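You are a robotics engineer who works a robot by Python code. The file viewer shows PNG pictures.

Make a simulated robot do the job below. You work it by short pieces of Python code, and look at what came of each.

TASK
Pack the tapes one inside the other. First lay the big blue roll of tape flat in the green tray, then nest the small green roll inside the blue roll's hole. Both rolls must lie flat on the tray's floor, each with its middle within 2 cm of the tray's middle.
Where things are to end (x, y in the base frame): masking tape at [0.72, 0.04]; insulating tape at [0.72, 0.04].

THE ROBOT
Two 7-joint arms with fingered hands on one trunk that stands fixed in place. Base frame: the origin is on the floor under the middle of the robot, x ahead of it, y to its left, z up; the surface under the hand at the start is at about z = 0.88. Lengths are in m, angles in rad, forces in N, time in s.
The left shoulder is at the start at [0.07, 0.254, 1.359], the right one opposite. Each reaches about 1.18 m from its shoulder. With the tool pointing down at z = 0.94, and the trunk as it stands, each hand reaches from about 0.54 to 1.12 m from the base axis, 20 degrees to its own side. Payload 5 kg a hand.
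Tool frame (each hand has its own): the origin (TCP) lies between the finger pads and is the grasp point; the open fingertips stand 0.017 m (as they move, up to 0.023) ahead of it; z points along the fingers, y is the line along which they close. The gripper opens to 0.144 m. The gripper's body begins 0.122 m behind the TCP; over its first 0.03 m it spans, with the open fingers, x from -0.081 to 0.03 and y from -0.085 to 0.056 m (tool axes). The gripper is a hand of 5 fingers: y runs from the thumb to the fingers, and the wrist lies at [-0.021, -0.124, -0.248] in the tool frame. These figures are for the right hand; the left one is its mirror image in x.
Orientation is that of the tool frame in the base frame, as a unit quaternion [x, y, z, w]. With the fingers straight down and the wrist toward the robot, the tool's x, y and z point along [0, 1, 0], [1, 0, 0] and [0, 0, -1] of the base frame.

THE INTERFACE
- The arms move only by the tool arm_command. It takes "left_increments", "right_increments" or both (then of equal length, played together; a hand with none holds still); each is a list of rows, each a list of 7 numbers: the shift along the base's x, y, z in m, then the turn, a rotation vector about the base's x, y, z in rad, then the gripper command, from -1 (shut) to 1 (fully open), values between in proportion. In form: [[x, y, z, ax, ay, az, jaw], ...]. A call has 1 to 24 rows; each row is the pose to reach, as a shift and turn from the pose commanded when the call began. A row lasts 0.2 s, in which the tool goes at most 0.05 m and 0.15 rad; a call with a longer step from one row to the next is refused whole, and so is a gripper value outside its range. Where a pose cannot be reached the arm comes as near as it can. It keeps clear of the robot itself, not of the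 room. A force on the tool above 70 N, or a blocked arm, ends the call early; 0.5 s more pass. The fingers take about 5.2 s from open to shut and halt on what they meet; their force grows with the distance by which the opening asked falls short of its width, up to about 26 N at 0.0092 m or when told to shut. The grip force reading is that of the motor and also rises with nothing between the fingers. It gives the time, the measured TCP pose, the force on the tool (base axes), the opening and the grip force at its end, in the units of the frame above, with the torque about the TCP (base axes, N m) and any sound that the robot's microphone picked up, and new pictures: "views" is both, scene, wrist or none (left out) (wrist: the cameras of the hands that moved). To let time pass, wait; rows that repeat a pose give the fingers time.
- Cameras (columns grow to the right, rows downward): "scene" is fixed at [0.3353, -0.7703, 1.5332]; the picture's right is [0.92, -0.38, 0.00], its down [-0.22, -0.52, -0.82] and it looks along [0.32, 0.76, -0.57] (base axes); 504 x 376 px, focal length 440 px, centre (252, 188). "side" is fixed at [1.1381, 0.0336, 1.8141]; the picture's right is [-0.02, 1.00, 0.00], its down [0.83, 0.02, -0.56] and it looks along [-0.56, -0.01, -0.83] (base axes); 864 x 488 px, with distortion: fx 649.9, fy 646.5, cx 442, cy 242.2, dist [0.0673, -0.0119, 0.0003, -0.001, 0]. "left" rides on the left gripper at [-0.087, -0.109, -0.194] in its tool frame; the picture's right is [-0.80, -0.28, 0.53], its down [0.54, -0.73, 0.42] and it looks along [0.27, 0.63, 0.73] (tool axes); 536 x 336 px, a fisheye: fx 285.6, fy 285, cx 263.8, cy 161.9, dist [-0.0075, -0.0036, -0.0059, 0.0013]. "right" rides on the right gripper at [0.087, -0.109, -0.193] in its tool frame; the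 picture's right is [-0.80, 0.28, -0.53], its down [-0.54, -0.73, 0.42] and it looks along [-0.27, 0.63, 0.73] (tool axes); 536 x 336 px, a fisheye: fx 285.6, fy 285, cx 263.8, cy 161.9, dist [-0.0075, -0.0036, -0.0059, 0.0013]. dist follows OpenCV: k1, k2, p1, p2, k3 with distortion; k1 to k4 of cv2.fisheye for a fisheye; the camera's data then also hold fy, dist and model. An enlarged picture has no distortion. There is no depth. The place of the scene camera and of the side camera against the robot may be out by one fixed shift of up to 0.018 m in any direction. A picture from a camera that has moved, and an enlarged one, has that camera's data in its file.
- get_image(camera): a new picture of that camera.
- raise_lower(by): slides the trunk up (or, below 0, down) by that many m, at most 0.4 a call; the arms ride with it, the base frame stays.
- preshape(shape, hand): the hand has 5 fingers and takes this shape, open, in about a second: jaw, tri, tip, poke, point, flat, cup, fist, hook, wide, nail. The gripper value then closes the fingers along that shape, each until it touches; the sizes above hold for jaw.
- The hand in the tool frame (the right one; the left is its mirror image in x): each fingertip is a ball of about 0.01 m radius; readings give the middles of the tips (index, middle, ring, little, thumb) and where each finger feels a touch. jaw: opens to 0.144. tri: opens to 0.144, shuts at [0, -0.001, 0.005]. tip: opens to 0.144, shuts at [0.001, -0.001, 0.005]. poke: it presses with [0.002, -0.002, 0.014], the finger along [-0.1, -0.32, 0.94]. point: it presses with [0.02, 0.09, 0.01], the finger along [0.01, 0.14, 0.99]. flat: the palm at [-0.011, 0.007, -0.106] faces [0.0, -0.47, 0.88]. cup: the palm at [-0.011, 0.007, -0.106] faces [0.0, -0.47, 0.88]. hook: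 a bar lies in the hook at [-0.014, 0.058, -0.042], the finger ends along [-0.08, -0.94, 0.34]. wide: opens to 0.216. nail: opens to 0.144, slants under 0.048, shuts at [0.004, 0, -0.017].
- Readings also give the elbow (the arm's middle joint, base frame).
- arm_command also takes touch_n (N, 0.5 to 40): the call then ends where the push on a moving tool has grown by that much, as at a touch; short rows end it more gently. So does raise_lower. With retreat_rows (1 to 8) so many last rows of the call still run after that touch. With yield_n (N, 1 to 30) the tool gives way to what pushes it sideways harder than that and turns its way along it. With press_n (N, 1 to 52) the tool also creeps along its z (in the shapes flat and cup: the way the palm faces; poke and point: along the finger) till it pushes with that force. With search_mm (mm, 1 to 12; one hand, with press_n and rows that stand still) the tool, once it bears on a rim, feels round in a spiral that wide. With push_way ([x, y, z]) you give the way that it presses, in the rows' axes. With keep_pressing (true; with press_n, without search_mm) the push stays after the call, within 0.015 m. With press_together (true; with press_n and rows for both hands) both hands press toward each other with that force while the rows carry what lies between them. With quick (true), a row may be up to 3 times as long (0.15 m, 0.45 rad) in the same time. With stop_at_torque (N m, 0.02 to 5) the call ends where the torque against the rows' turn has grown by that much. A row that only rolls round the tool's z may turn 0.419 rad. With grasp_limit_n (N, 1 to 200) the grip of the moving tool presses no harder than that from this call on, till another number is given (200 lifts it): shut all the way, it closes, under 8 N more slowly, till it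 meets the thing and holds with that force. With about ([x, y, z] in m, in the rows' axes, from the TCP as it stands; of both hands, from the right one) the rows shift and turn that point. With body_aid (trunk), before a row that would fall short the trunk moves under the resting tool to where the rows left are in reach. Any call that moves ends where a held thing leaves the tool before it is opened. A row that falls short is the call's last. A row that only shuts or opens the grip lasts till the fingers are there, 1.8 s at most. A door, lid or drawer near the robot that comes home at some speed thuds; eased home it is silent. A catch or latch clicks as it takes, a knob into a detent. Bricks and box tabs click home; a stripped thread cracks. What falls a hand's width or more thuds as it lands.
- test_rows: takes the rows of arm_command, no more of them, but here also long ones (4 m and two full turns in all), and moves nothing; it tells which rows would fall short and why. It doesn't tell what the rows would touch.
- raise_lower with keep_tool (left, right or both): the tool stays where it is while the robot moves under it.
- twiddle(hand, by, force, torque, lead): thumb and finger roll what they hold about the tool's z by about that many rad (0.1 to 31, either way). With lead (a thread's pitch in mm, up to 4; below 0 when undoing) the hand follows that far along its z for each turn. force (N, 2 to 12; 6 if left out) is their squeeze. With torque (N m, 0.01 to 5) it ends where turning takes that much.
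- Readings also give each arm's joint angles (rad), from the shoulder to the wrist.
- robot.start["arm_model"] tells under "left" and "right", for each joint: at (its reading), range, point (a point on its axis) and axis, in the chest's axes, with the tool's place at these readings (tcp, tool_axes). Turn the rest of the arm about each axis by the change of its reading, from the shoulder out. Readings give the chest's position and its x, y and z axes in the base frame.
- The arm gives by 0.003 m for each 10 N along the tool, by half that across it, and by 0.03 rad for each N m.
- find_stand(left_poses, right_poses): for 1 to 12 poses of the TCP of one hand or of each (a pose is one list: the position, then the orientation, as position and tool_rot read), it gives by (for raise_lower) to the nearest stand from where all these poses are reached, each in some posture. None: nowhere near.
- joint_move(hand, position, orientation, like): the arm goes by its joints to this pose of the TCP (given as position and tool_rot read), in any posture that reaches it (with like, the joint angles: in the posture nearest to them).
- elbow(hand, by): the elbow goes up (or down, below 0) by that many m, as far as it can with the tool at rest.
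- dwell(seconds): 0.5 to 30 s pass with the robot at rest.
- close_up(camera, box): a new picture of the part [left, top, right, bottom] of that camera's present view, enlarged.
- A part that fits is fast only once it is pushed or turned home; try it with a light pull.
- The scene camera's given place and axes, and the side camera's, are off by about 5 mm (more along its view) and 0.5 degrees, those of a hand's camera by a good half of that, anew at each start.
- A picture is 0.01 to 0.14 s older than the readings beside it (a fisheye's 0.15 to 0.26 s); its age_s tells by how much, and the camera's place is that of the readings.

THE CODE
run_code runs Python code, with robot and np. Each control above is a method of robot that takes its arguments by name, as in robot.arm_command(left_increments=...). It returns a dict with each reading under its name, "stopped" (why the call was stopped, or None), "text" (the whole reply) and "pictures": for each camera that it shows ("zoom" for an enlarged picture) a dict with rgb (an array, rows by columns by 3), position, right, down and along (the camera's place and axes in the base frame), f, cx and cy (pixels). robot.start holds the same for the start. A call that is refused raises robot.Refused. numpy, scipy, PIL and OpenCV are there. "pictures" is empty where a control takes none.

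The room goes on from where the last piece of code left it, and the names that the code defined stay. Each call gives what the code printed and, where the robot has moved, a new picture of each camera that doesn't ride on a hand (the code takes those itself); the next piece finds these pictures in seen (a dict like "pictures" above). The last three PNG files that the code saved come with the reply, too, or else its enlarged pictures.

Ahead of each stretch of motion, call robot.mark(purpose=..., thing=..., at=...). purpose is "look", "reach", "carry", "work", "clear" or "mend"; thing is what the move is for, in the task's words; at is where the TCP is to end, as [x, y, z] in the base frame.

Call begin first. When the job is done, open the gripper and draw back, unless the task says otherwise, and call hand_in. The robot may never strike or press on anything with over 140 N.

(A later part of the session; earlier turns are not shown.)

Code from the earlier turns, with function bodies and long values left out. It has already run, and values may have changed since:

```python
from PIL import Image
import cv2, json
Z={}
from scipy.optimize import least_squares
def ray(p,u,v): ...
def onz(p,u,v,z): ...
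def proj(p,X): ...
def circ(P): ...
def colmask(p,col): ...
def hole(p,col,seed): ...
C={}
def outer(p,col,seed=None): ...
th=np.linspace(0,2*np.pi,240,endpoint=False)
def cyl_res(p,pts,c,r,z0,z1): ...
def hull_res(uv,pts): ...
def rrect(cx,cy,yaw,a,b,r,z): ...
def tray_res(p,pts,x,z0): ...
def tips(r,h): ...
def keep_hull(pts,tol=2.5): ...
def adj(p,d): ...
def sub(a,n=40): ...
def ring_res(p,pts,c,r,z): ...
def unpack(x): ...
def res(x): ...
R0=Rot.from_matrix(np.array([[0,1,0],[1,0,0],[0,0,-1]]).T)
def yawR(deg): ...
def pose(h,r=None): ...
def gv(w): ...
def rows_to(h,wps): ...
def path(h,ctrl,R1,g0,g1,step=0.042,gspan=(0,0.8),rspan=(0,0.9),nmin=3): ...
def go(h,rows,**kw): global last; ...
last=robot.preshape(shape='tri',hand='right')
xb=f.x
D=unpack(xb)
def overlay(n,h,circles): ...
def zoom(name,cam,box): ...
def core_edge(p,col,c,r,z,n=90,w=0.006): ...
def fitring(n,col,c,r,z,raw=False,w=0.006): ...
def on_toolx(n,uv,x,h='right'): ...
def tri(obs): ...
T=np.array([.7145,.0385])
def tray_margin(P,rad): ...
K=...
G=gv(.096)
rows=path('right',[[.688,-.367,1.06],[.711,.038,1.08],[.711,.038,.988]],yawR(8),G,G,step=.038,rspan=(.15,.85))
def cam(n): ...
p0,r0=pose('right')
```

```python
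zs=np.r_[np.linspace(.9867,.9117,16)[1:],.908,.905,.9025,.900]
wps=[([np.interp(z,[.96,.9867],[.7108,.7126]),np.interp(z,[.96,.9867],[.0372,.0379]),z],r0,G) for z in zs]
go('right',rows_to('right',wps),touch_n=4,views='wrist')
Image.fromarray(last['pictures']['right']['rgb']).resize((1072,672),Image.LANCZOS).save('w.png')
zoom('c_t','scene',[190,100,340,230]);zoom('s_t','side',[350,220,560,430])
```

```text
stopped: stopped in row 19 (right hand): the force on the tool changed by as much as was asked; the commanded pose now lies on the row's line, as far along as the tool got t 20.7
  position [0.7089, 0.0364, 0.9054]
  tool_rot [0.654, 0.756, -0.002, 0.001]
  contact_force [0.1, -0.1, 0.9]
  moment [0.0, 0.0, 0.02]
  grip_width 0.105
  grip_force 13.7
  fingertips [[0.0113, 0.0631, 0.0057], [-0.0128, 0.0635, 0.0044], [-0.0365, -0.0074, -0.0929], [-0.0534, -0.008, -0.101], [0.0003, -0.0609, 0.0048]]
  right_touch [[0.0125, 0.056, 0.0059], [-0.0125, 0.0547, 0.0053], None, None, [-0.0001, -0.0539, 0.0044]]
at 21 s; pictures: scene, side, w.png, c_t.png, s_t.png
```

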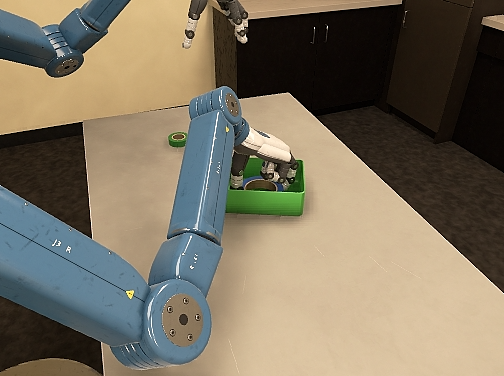

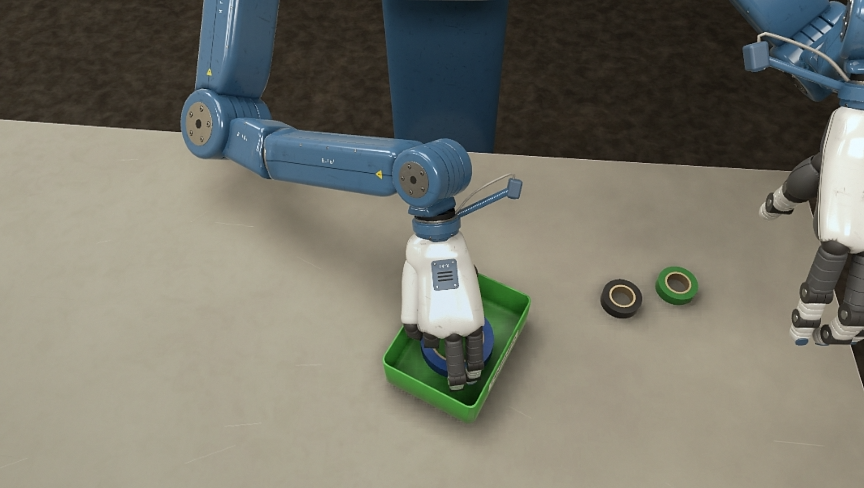

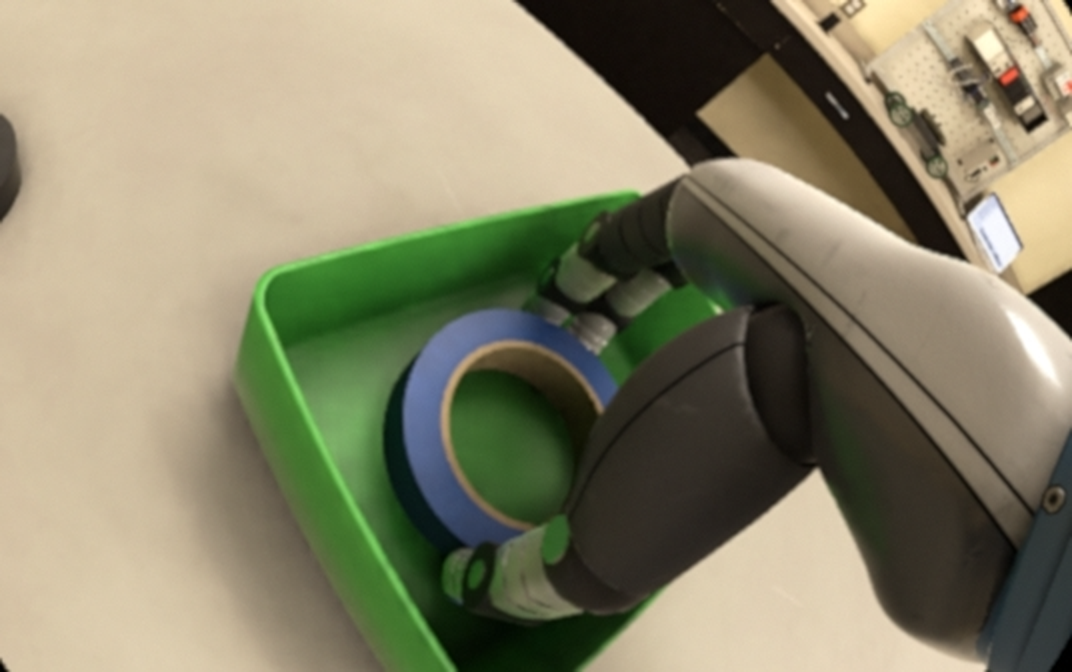

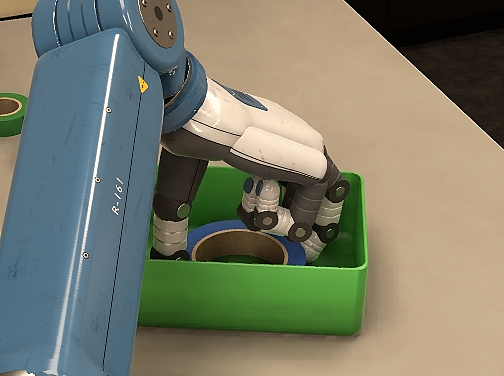

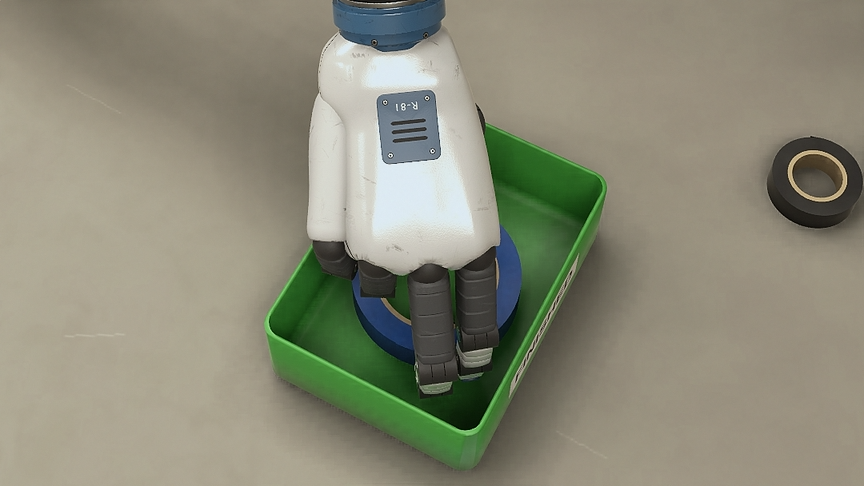

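```python
robot.mark(purpose='clear',thing='big blue roll of masking tape',at=[0.78,-0.36,1.03])
G2=gv(.121)
go('right',[[0,0,0,0,0,0,G2]])
zoom('r_t','right',[150,90,370,336]);zoom('s_t','side',[350,220,560,430])
```

```text
stopped: None t 22.3
  position [0.7084, 0.0363, 0.9052]
  tool_rot [0.654, 0.757, -0.004, 0.001]
  contact_force [0.4, 0.9, 0.3]
  moment [0.0, 0.02, -0.02]
  grip_width 0.1215
  grip_force 0.1
  fingertips [[0.0118, 0.0702, 0.0058], [-0.0133, 0.0699, 0.0051], [-0.0351, -0.0093, -0.0814], [-0.0521, -0.0114, -0.0908], [0.0001, -0.0721, 0.0043]]
at 22 s; pictures: scene, side, r_t.png, s_t.png
```

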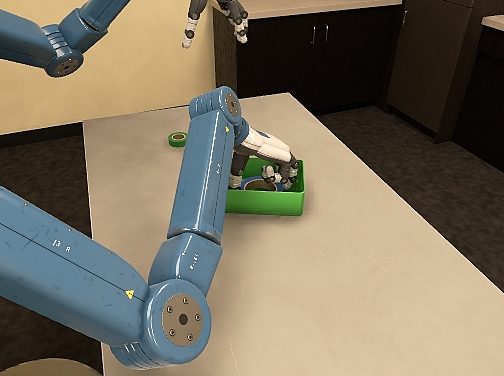

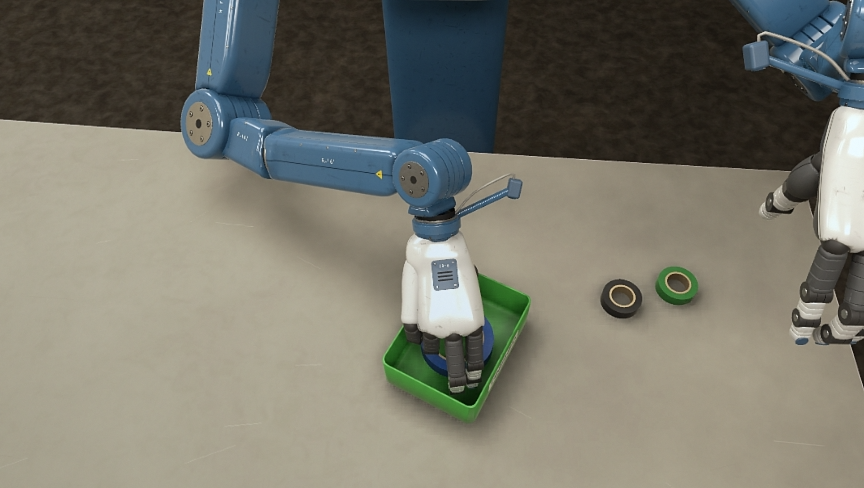

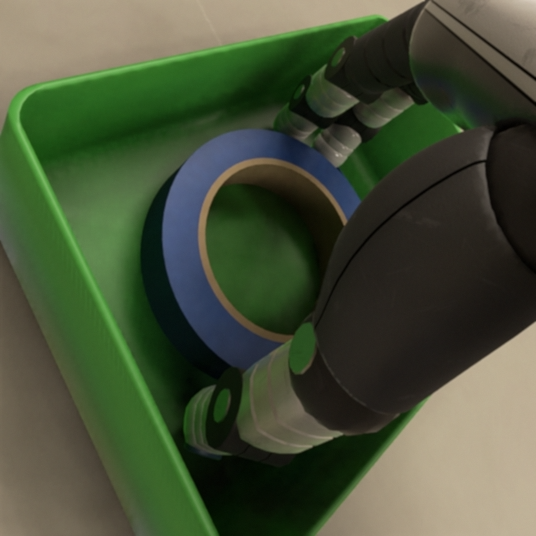

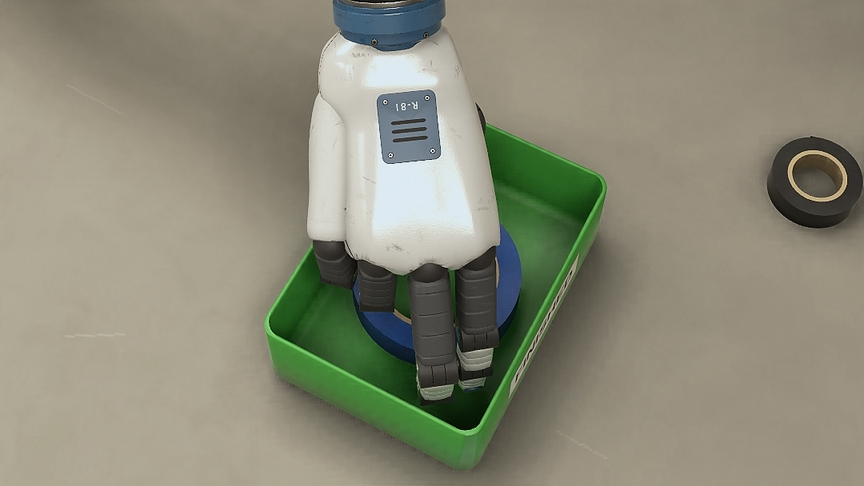

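```python
def lift_then(h,dzs,ctrl,R1,g0,g1,**kw):
    """a gentle straight lift that flows into a curved path"""
    global last
    p0,r0=pose(h); keep=last
    last=dict(keep); last[h+'_position']=list(p0+[0,0,dzs[-1]])
    try: rest=path(h,ctrl,R1,g0,g1,**kw)
    finally: last=keep
    for r in rest: r[2]+=dzs[-1]
    return [[0,0,dz,0,0,0,g0] for dz in dzs]+rest
rows=lift_then('right',[.004,.011,.020,.031,.044,.058],[[.708,.036,1.07],[.73,-.10,1.06],[.78,-.36,1.03]],yawR(0),G2,1,gspan=(.25,.8),rspan=(.2,.9))
print(np.array(rows))
go('right',rows)
zoom('s_t','side',[360,245,560,435]);zoom('c_t','scene',[205,140,320,225])
```

```text
[[ 0.      0.      0.004   0.      0.      0.      0.6806]
 [ 0.      0.      0.011   0.      0.      0.      0.6806]
 [ 0.      0.      0.02    0.      0.      0.      0.6806]
 [ 0.      0.      0.031   0.      0.      0.      0.6806]
 [ 0.      0.      0.044   0.      0.      0.      0.6806]
 [ 0.      0.      0.058   0.      0.      0.      0.6806]
 [ 0.0001 -0.0008  0.0712  0.      0.      0.      0.6806]
 [ 0.0014 -0.0097  0.0993  0.      0.      0.      0.6806]
 [ 0.0063 -0.0393  0.1267  0.      0.      0.      0.6806]
 [ 0.0129 -0.0779  0.1393  0.0008 -0.0005 -0.0163  0.697 ]
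 [ 0.02   -0.1182  0.1441  0.0017 -0.001  -0.0354  0.7502]
 [ 0.0272 -0.1588  0.145   0.0026 -0.0016 -0.0545  0.8034]
 [ 0.0346 -0.1994  0.1436  0.0036 -0.0021 -0.0735  0.8566]
 [ 0.0421 -0.2398  0.1409  0.0045 -0.0027 -0.0926  0.9098]
 [ 0.0496 -0.2802  0.1373  0.0054 -0.0033 -0.1116  0.963 ]
 [ 0.0572 -0.3206  0.1333  0.0063 -0.0038 -0.1307  1.    ]
 [ 0.0648 -0.3609  0.1288  0.0071 -0.0042 -0.1457  1.    ]
 [ 0.0697 -0.3866  0.1259  0.0071 -0.0042 -0.1457  1.    ]
 [ 0.0716 -0.3963  0.1248  0.0071 -0.0042 -0.1457  1.    ]]
stopped: None t 27.1
  position [0.7815, -0.3582, 1.0298]
  tool_rot [0.708, 0.706, 0.0, 0.0]
  contact_force [-0.1, 0.1, 0.1]
  moment [0.01, 0.01, 0.0]
  grip_width 0.142
  grip_force 0.1
  fingertips [[0.0134, 0.0816, 0.0054], [-0.0119, 0.0827, 0.0053], [-0.0349, -0.0097, -0.0788], [-0.0522, -0.0125, -0.0879], [-0.0007, -0.0828, 0.0031]]
at 27 s; pictures: scene, side, s_t.png, c_t.png
```

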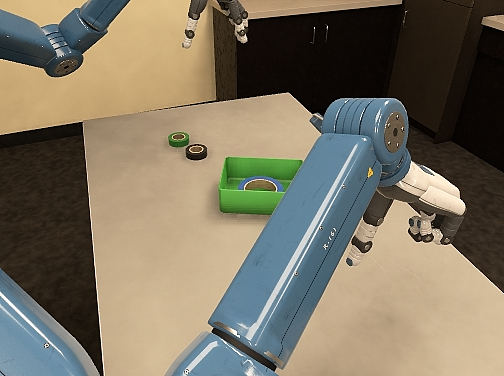

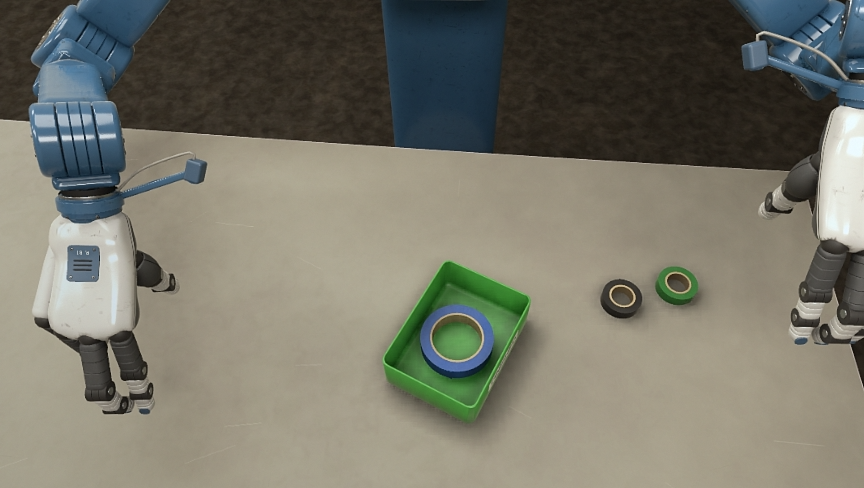

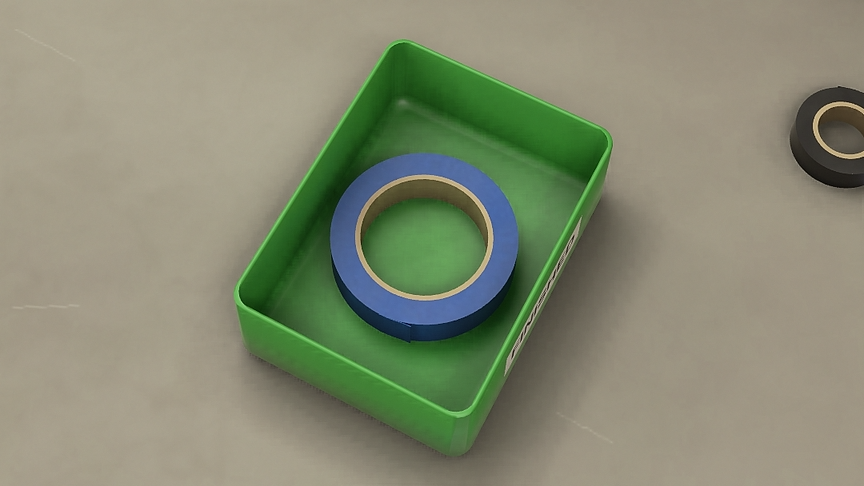

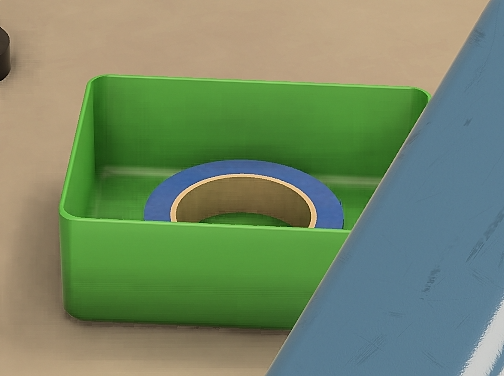

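```python
for n in ['s_t','c_t']:
    x,e=fitring(n,'blue',(.709,.036),.041,.912); print(n,x,len(e))
Z['s_blue_in']=Z['s_t']; Z['c_blue_in']=Z['c_t']
robot.mark(purpose='reach',thing='small green roll of insulating tape',at=[0.597,0.392,0.903])
last=robot.preshape(shape='tri',hand='left')
GO=gv(.092)
go('left',path('left',[[.602,.393,1.07],[.598,.392,.94]],yawR(0),1,GO,step=.036,gspan=(0,.6)),views='wrist')
Image.fromarray(last['pictures']['left']['rgb']).resize((1072,672),Image.LANCZOS).save('w.png')
zoom('s_g','side',[590,200,780,350]);zoom('c_g','scene',[135,85,235,170])
```

```text
s_t [0.7074 0.0372 0.041 ] 90
c_t [0.7073 0.0362 0.0411] 52
stopped: None t 31.0
  position [0.5984, 0.3941, 0.9426]
  tool_rot [0.707, 0.707, 0.0, -0.002]
  contact_force [0.1, 0.3, 0.7]
  moment [-0.03, -0.01, 0.0]
  grip_width 0.0936
  grip_force 0.0
  fingertips [[-0.0117, 0.0548, 0.0063], [0.0116, 0.0567, 0.0054], [0.0352, -0.0101, -0.0785], [0.0524, -0.0124, -0.0878], [0.0001, -0.0575, 0.0047]]
at 31 s; pictures: scene, side, w.png, s_g.png, c_g.png
```

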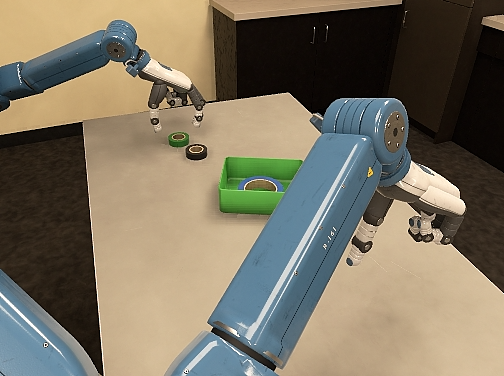

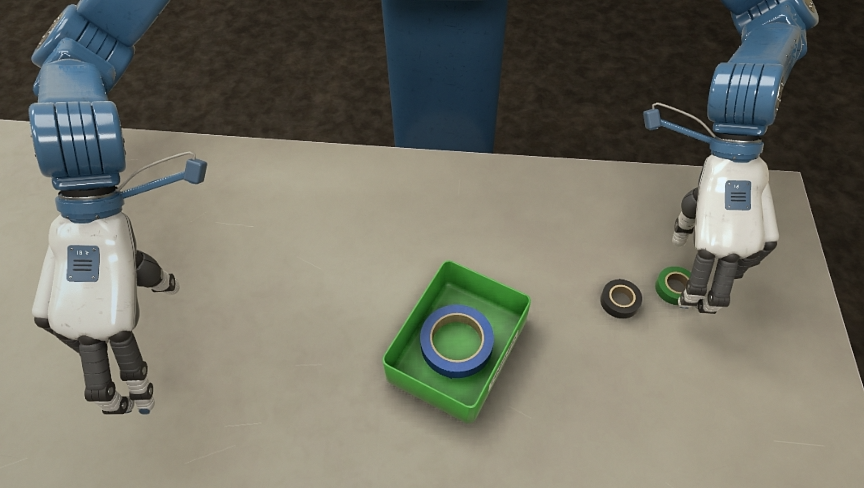

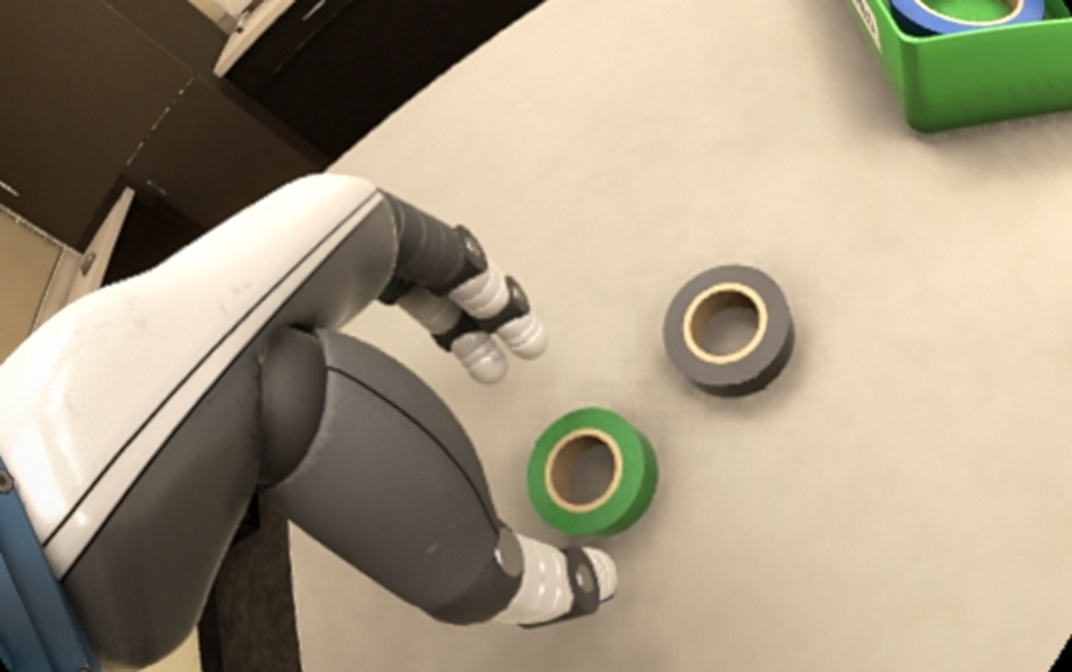

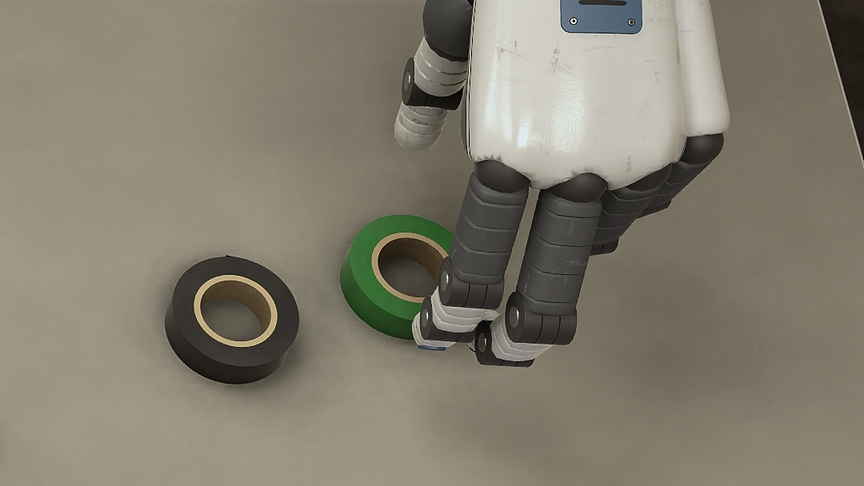

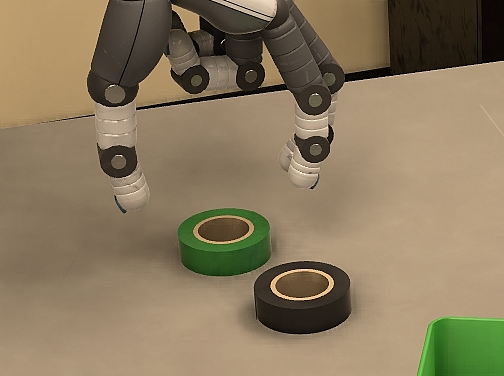

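```python
p=zoom('l_green1','left',[215,140,365,320])
uv=proj(p,[.597,.392,.902])[0].astype(int)
C['l_green1']=keep_hull(hole(p,'green',uv))
for z in [.898,.902,.906]: print(z,circ(onz(p,*C['l_green1'].T,z)),circ(onz(cam('l_green1'),*C['l_green1'].T,z)))
xb_old=xb.copy()
f=least_squares(res,xb,x_scale=.001); xb=f.x; D=unpack(xb)
print(D,xb[24:27]);print('table',xb[27],'blue',xb[28:31],'green',xb[31:34],'tray',xb[34:41],f.cost)
for n in ['l_green1','s_g','c_g']: overlay(n,'left',[((xb[31],xb[32],xb[27]+.019),.031)])
```

```text
0.898 (array([0.5954, 0.3933]), np.float64(0.020573561573543425), np.float64(0.00010364276206589487)) (array([0.5979, 0.3943]), np.float64(0.020569454743938058), np.float64(0.00010269689204902019))
0.902 (array([0.5936, 0.3918]), np.float64(0.02022603519562179), np.float64(0.000101892039733698)) (array([0.5961, 0.3928]), np.float64(0.02022103108825402), np.float64(0.00010095732106858895))
0.906 (array([0.5918, 0.3904]), np.float64(0.019878508817694405), np.float64(0.00010014131740150829)) (array([0.5942, 0.3913]), np.float64(0.01987260743256186), np.float64(9.921775008816015e-05))
{'s': array([ 0.0066, -0.0059, -0.001 , -0.0033,  0.0031,  0.0013]), 'c': array([ 0.0035, -0.0005, -0.0066, -0.0041, -0.0012, -0.0093]), 'r': array([-0.003 , -0.0018, -0.0019,  0.0062,  0.0065,  0.0048]), 'l': array([ 0.002 ,  0.0004, -0.0001,  0.0031, -0.0019, -0.0024])} [ 0.0046 -0.0029 -0.0035]
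table 0.8826104563172974 blue [ 0.6933 -0.3786  0.041 ] green [0.5967 0.3929 0.0203] tray [ 0.7131  0.0391 -0.474   0.0978  0.0729  0.0069  0.0706] 35.11036175326586
at 31 s; pictures: l_green1.png, s_g.png, c_g.png
```

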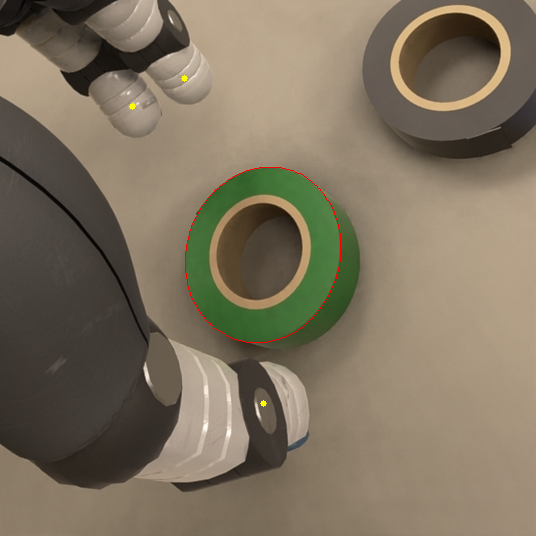

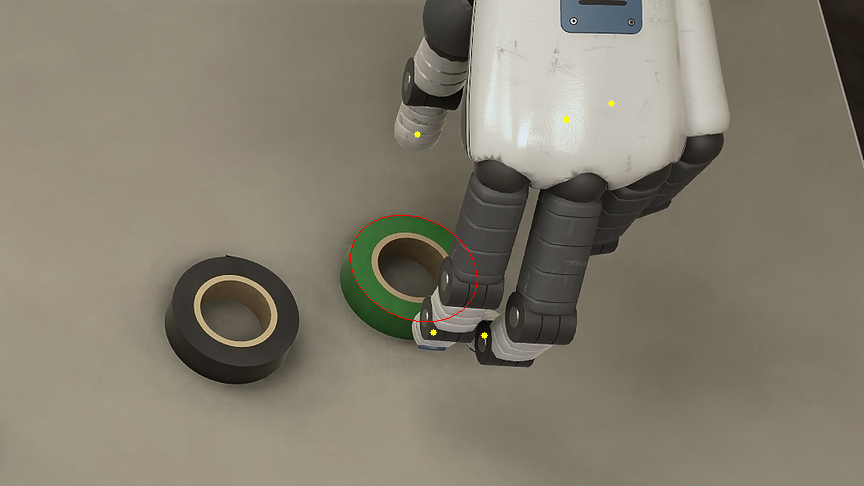

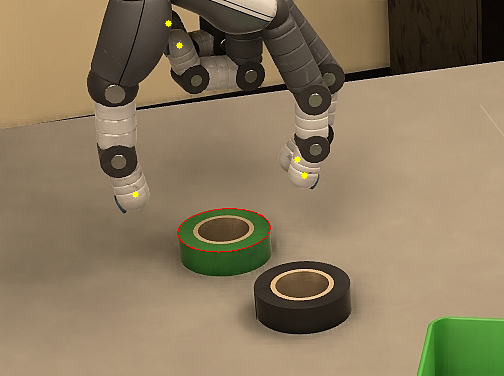

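```python
go('left',path('left',[[.5968,.393,.902]],yawR(0),GO,GO,step=.008),touch_n=5)
print(tips(last,'left'))
zoom('l_g','left',[200,140,350,320]);zoom('c_g','scene',[135,95,235,170])
for n in ['l_g','c_g']: overlay(n,'left',[((xb[31],xb[32],xb[27]+.019),.031)])
```

```text
stopped: None t 33.5
  position [0.595, 0.3899, 0.9003]
  tool_rot [0.707, 0.707, 0.0, 0.001]
  contact_force [-0.3, -0.2, -0.9]
  moment [0.03, 0.01, 0.0]
  grip_width 0.0936
  grip_force 0.1
  fingertips [[-0.0117, 0.0548, 0.0063], [0.0116, 0.0567, 0.0054], [0.0352, -0.0101, -0.0785], [0.0524, -0.0124, -0.0878], [0.0001, -0.0575, 0.0047]]
[[0.6498 0.3782 0.8941]
 [0.6517 0.4015 0.895 ]
 [0.5848 0.4252 0.9787]
 [0.5825 0.4424 0.988 ]
 [0.5375 0.39   0.8955]]
at 33 s; pictures: scene, side, l_g.png, c_g.png
```

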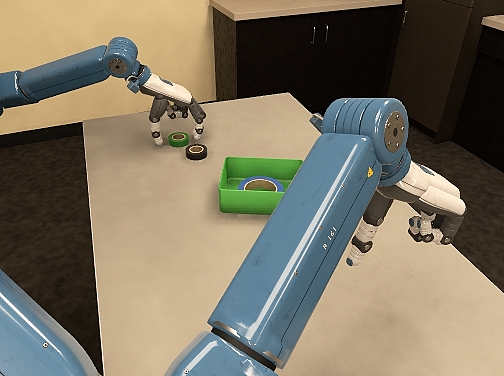

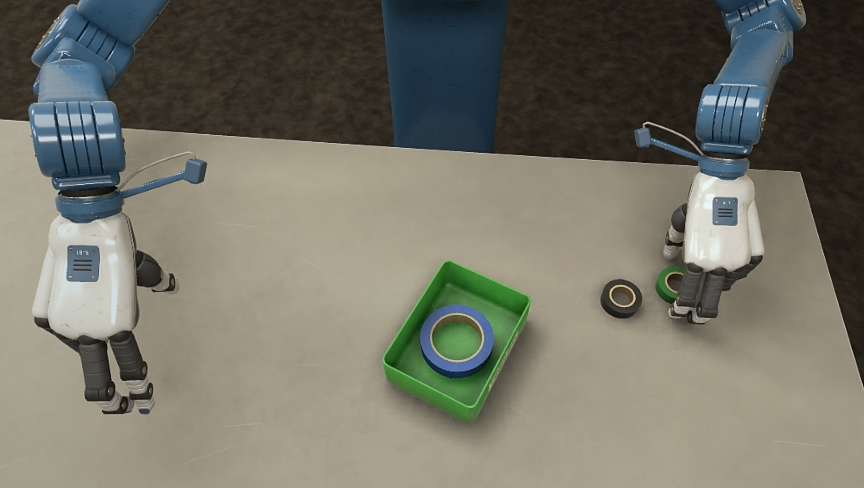

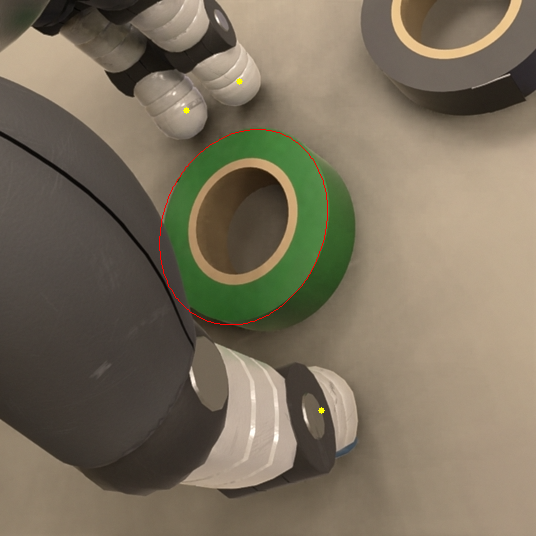

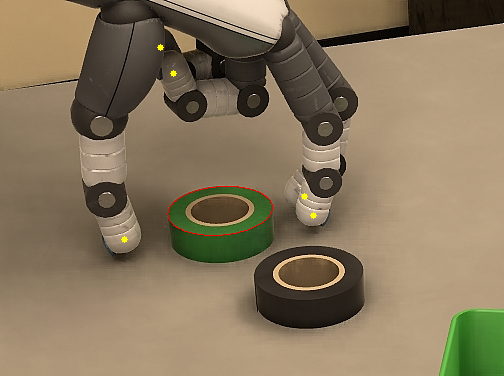

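```python
GG=gv(.048)
d=[.0012,.0025,.0012,0,0,0]
go('left',[d+[gv(.086)],d+[GG]],grasp_limit_n=9)
print(tips(last,'left'))
zoom('l_g','left',[200,140,350,320]);zoom('c_g','scene',[135,95,235,170])
for n in ['l_g','c_g']:
    overlay(n,'left',[((xb[31],xb[32],xb[27]+.019),.031)])
    x,e=fitring(n,'green',(.597,.393),.0203,xb[27]+.019,w=.004); print(n,x,len(e))
grasp_state=last
```

```text
stopped: None t 35.4
  position [0.5977, 0.3941, 0.9023]
  tool_rot [0.707, 0.707, 0.0, 0.001]
  contact_force [1.0, -0.5, -0.6]
  moment [-0.02, 0.0, -0.01]
  grip_width 0.0524
  grip_force 9.0
  fingertips [[-0.0115, 0.0355, 0.0052], [0.012, 0.034, 0.0043], [0.0347, -0.0098, -0.0847], [0.0511, -0.0111, -0.0942], [0.0003, -0.0394, 0.004]]
  left_touch [[-0.0111, 0.028, 0.0065], [0.0108, 0.0266, 0.0052], None, None, [-0.0017, -0.0313, 0.004]]
[[0.6332 0.3826 0.8972]
 [0.6317 0.4061 0.898 ]
 [0.5878 0.4289 0.9869]
 [0.5865 0.4453 0.9964]
 [0.5583 0.3944 0.8982]]
l_g [0.5966 0.3929 0.0205] 90
c_g [0.5954 0.3935 0.0207] 90
at 35 s; pictures: scene, side, l_g.png, c_g.png
```

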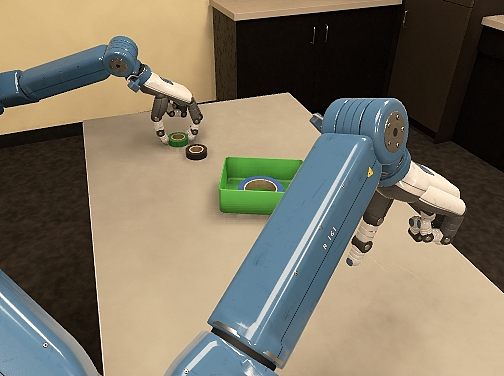

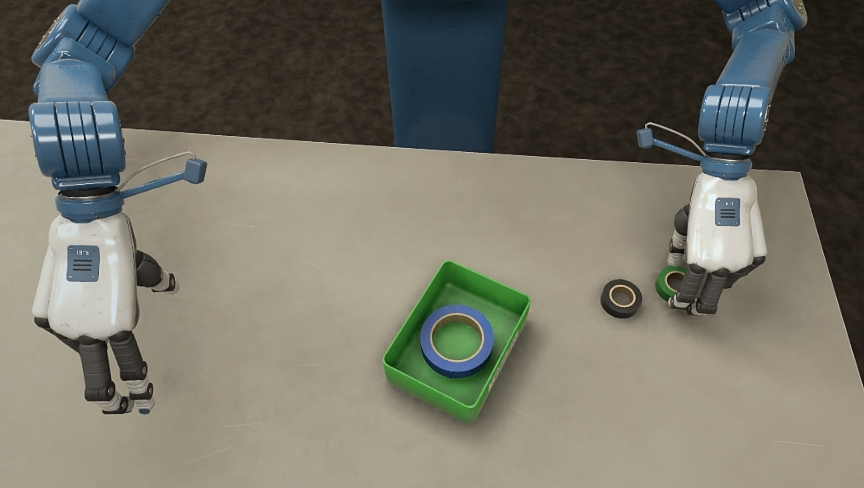

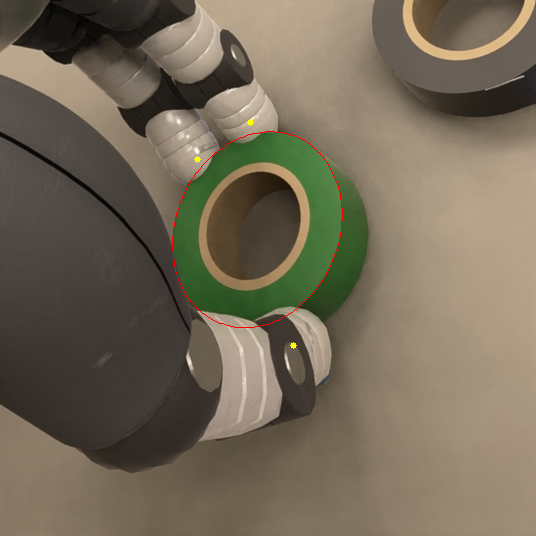

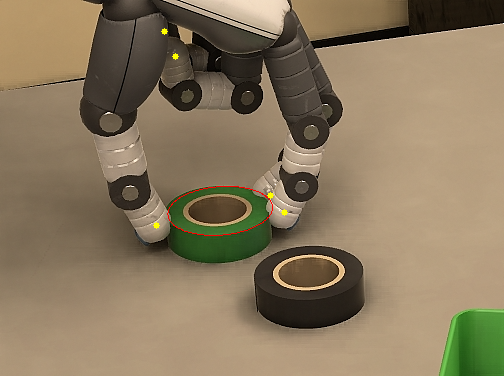

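```python
robot.mark(purpose='carry',thing='small green roll of insulating tape',at=[0.709,0.037,0.927])
rows=lift_then('left',[.005,.015],[[.598,.394,1.05],[.709,.037,1.07],[.709,.037,1.04],[.709,.037,.958]],yawR(-20),GG,GG,step=.034,rspan=(.15,.8))
p0,r0=pose('left'); A=np.array(rows)[:,:3]+p0
chk=np.c_[A,tray_margin(A,0)]
print(chk)
assert len(rows)<=24 and all((z>.99) or m>.055 or m<-.08 for _,_,z,m in chk)
go('left',rows,views='wrist')
zoom('l_g','left',[190,120,390,336]);zoom('c_t','scene',[205,125,320,220]);zoom('s_t','side',[380,270,540,410])
```

```text
[[ 0.5977  0.3941  0.9073 -0.1932]
 [ 0.5977  0.3941  0.9173 -0.1932]
 [ 0.598   0.3933  0.9275 -0.1926]
 [ 0.6003  0.3858  0.949  -0.187 ]
 [ 0.6065  0.3662  0.9732 -0.1724]
 [ 0.6142  0.3414  0.9916 -0.1538]
 [ 0.6228  0.3141  1.0058 -0.1334]
 [ 0.6317  0.2855  1.0169 -0.1121]
 [ 0.6408  0.2562  1.0257 -0.0901]
 [ 0.6501  0.2264  1.0324 -0.0679]
 [ 0.6594  0.1963  1.0373 -0.0453]
 [ 0.6689  0.1659  1.0402 -0.0226]
 [ 0.6784  0.1355  1.041   0.0002]
 [ 0.6878  0.1051  1.0387  0.0229]
 [ 0.6971  0.0754  1.0317  0.0451]
 [ 0.705   0.0497  1.015   0.0643]
 [ 0.7087  0.0381  0.9861  0.067 ]
 [ 0.709   0.037   0.9657  0.0662]
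 [ 0.709   0.037   0.958   0.0662]]
stopped: None t 40.5
  position [0.7074, 0.0364, 0.9573]
  tool_rot [0.819, 0.573, -0.002, 0.003]
  contact_force [-0.1, -0.3, -0.4]
  moment [0.03, 0.01, 0.0]
  grip_width 0.0522
  grip_force 8.5
  fingertips [[-0.0115, 0.0355, 0.0052], [0.012, 0.034, 0.0043], [0.0349, -0.007, -0.0931], [0.0527, -0.0084, -0.0998], [0.0003, -0.0394, 0.004]]
  left_touch [[-0.0101, 0.0285, 0.0059], [0.0094, 0.0268, 0.0042], None, None, [-0.0019, -0.0327, 0.0046]]
at 41 s; pictures: scene, side, l_g.png, c_t.png, s_t.png
```

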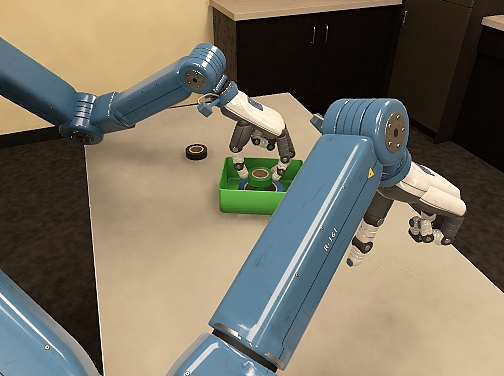

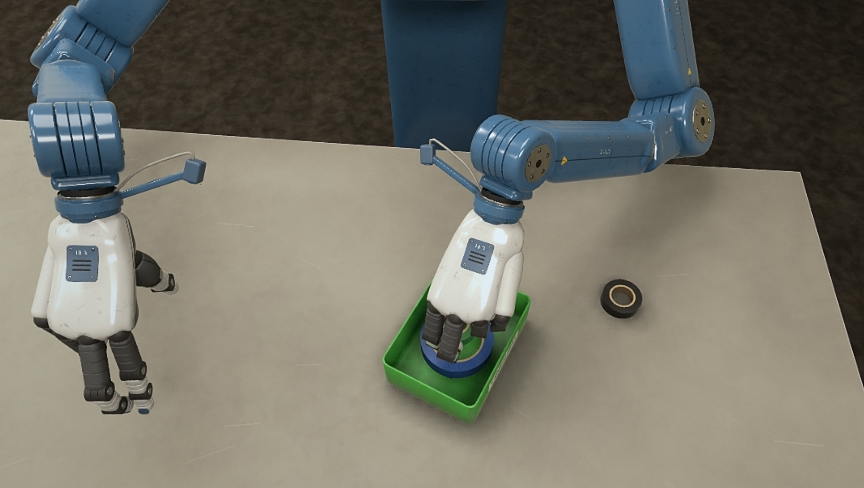

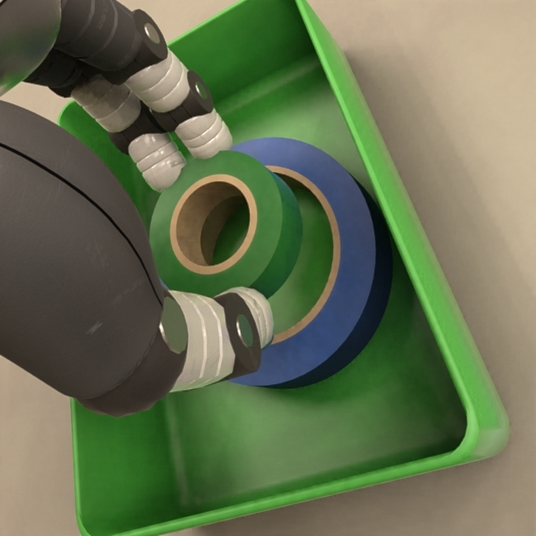

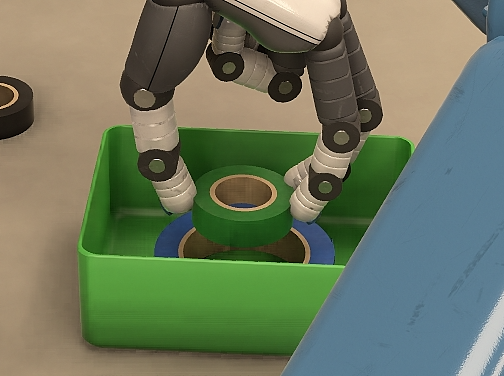

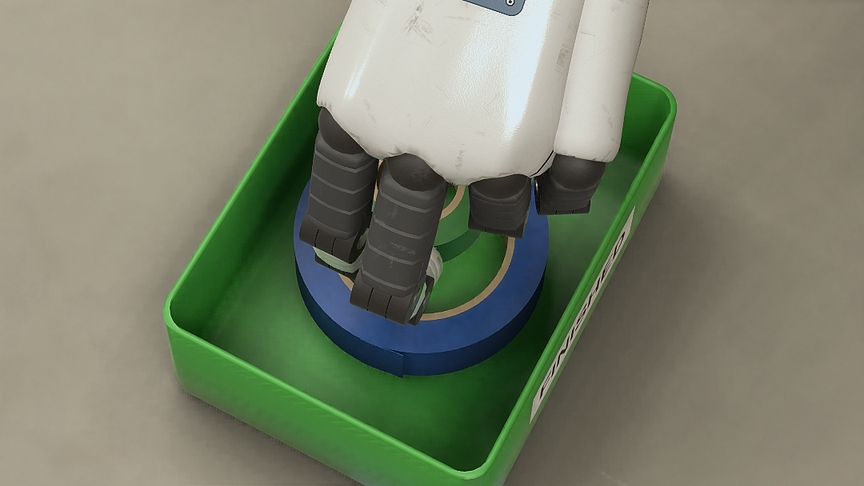

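```python
def fitring(n,col,c,r,z,w=0.006,fixr=False):
    p=cam(n)
    for i in range(3):
        e=core_edge(p,col,c,r,z,w=w); P=onz(p,*e.T,z)
        f=least_squares(lambda x:np.linalg.norm(P[:,:2]-x[:2],axis=1)-(r if fixr else x[2]),[*c,r],loss='cauchy',f_scale=.0003); c=f.x[:2]
    return f.x,e
p0,r0=pose('left'); zg=p0[2]-.0003; zb=xb[27]+.004+.025
for n in ['l_g','c_t']:
    x,e=fitring(n,'green',(.706,.036),.0203,zg,w=.004); print(n,'green',x,len(e))
    x,e=fitring(n,'blue',(.7075,.0367),.041,zb); print(n,'blue',x,len(e))
x,e=fitring('s_blue_in','blue',(.7075,.0367),.041,zb); print('side blue',x)
```

```text
l_g green [0.7058 0.0342 0.0204] 90
l_g blue [0.7085 0.0372 0.0409] 44
c_t green [0.7045 0.0337 0.0206] 90
c_t blue [0.7069 0.036  0.0411] 30
side blue [0.7073 0.0375 0.041 ]
at 41 s; pictures: none, as the robot has not moved
```

```python
dz=[-.004,-.009,-.014,-.019,-.023,-.026,-.0285,-.0305,-.0325,-.0345,-.036]
rows=[[.0025*min(1,z/-.014),.0025*min(1,z/-.014),z,0,0,0,GG] for z in dz]
go('left',rows,touch_n=3)
zoom('l_g','left',[190,120,390,336]);zoom('c_t','scene',[205,125,320,220]);zoom('s_t','side',[380,270,540,410])
p0,r0=pose('left'); zg=p0[2]-.0003
for n in ['l_g','c_t']:
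    x,e=fitring(n,'green',(.708,.037),.0203,zg,w=.004); print(n,'green',x,len(e))
x,e=fitring('l_g','blue',(.7075,.0367),.041,zb); print('blue',x,len(e))
```

```text
stopped: stopped in row 11 (left hand): the force on the tool changed by as much as was asked; the commanded pose now lies on the row's line, as far along as the tool got t 43.3
  position [0.7118, 0.0391, 0.9268]
  tool_rot [0.819, 0.573, -0.001, 0.004]
  contact_force [0.4, 0.3, 0.9]
  moment [-0.03, -0.01, 0.01]
  grip_width 0.0519
  grip_force 8.9
  fingertips [[-0.0115, 0.0355, 0.0052], [0.012, 0.034, 0.0043], [0.0349, -0.007, -0.0931], [0.0527, -0.0084, -0.0998], [0.0003, -0.0394, 0.004]]
  left_touch [[-0.0117, 0.029, 0.0075], [0.0089, 0.0267, 0.0047], None, None, [-0.002, -0.0317, 0.0047]]
l_g green [0.7068 0.0371 0.0203] 90
c_t green [0.7068 0.0366 0.0206] 90
blue [0.707  0.0364 0.0407] 46
at 43 s; pictures: scene, side, l_g.png, c_t.png, s_t.png
```

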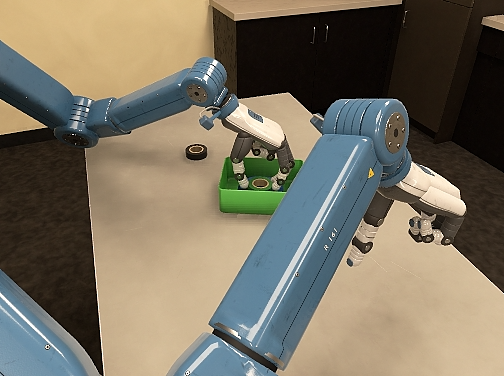

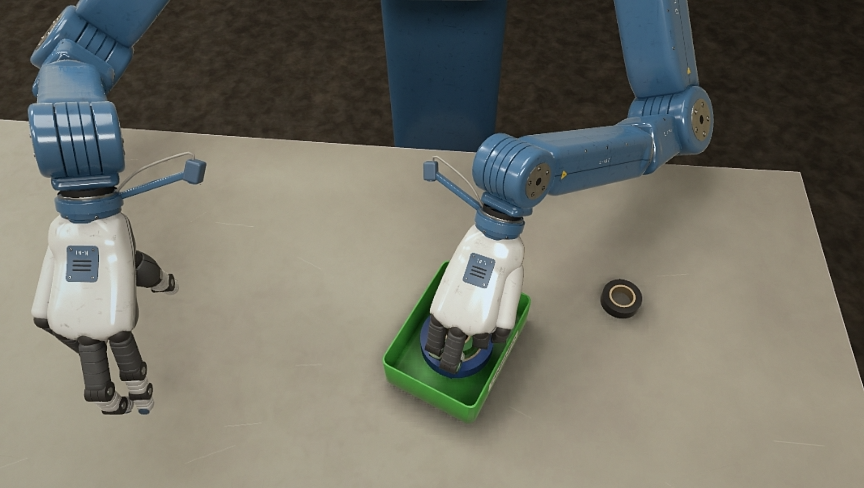

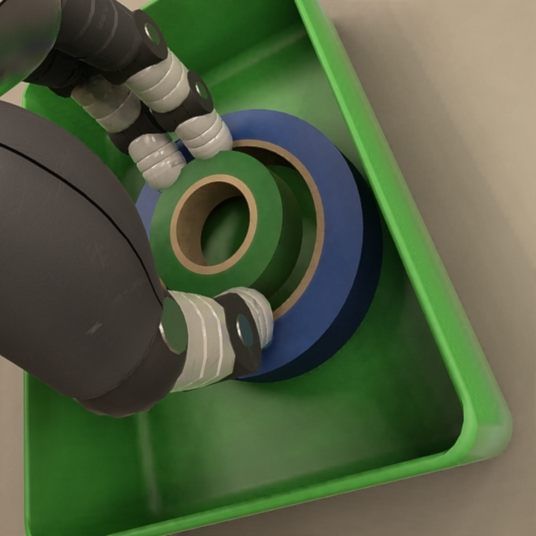

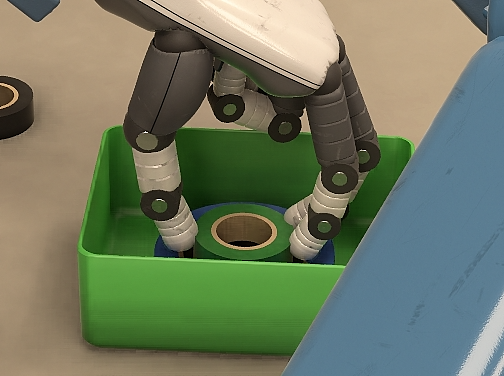

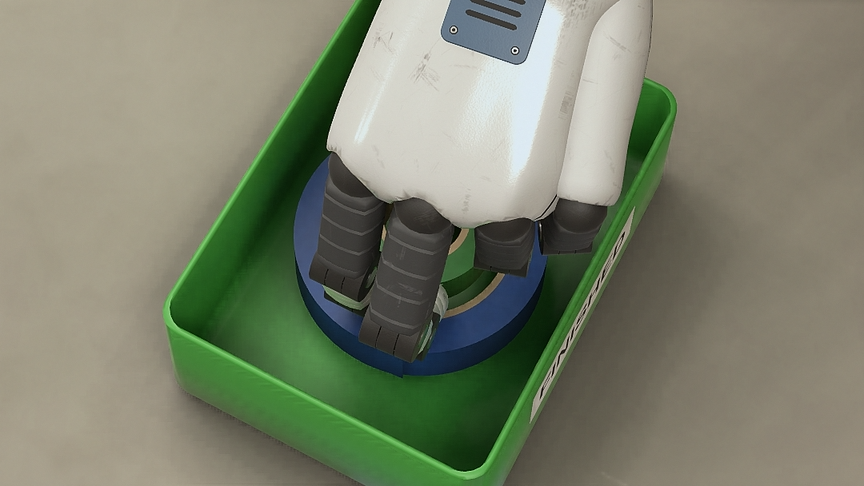

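```python
robot.mark(purpose='clear',thing='small green roll of insulating tape',at=[0.73,0.33,1.08])
GR=gv(.069)
go('left',[[0,0,.0005,0,0,0,gv(.054)],[0,0,.0005,0,0,0,GR]])
print(last['text'][-400:])
zoom('l_g','left',[190,120,390,336]);zoom('c_t','scene',[205,125,320,220])
```

```text
stopped: None t 45.1
  position [0.7119, 0.0392, 0.9267]
  tool_rot [0.819, 0.574, -0.001, 0.003]
  contact_force [0.6, 0.5, -0.4]
  moment [0.0, -0.02, -0.04]
  grip_width 0.0697
  grip_force 0.1
  fingertips [[-0.0118, 0.045, 0.0047], [0.0125, 0.0438, 0.0061], [0.035, -0.0087, -0.08], [0.0508, -0.0119, -0.0879], [-0.0003, -0.0455, 0.0034]]
88], [-0.0522, -0.0125, -0.0879], [-0.0007, -0.0828, 0.0031]]
right_joint angles: [0.642, 0.766, -0.433, 1.854, 0.675, -1.485, 0.51]
right_elbow: [0.3056, -0.5659, 1.0993]
left joints allow a turn about the tool's z of: [3.665, -1.047]
trunk travel left (down, up): [-0.456, 0.484]
chest position: [0.0067, -0.0015, 1.359]
chest axes: [[1.0, 0.0, -0.0054], [0.0, 1.0, 0.0013], [0.0054, -0.0013, 1.0]]
at 45 s; pictures: scene, side, l_g.png, c_t.png
```

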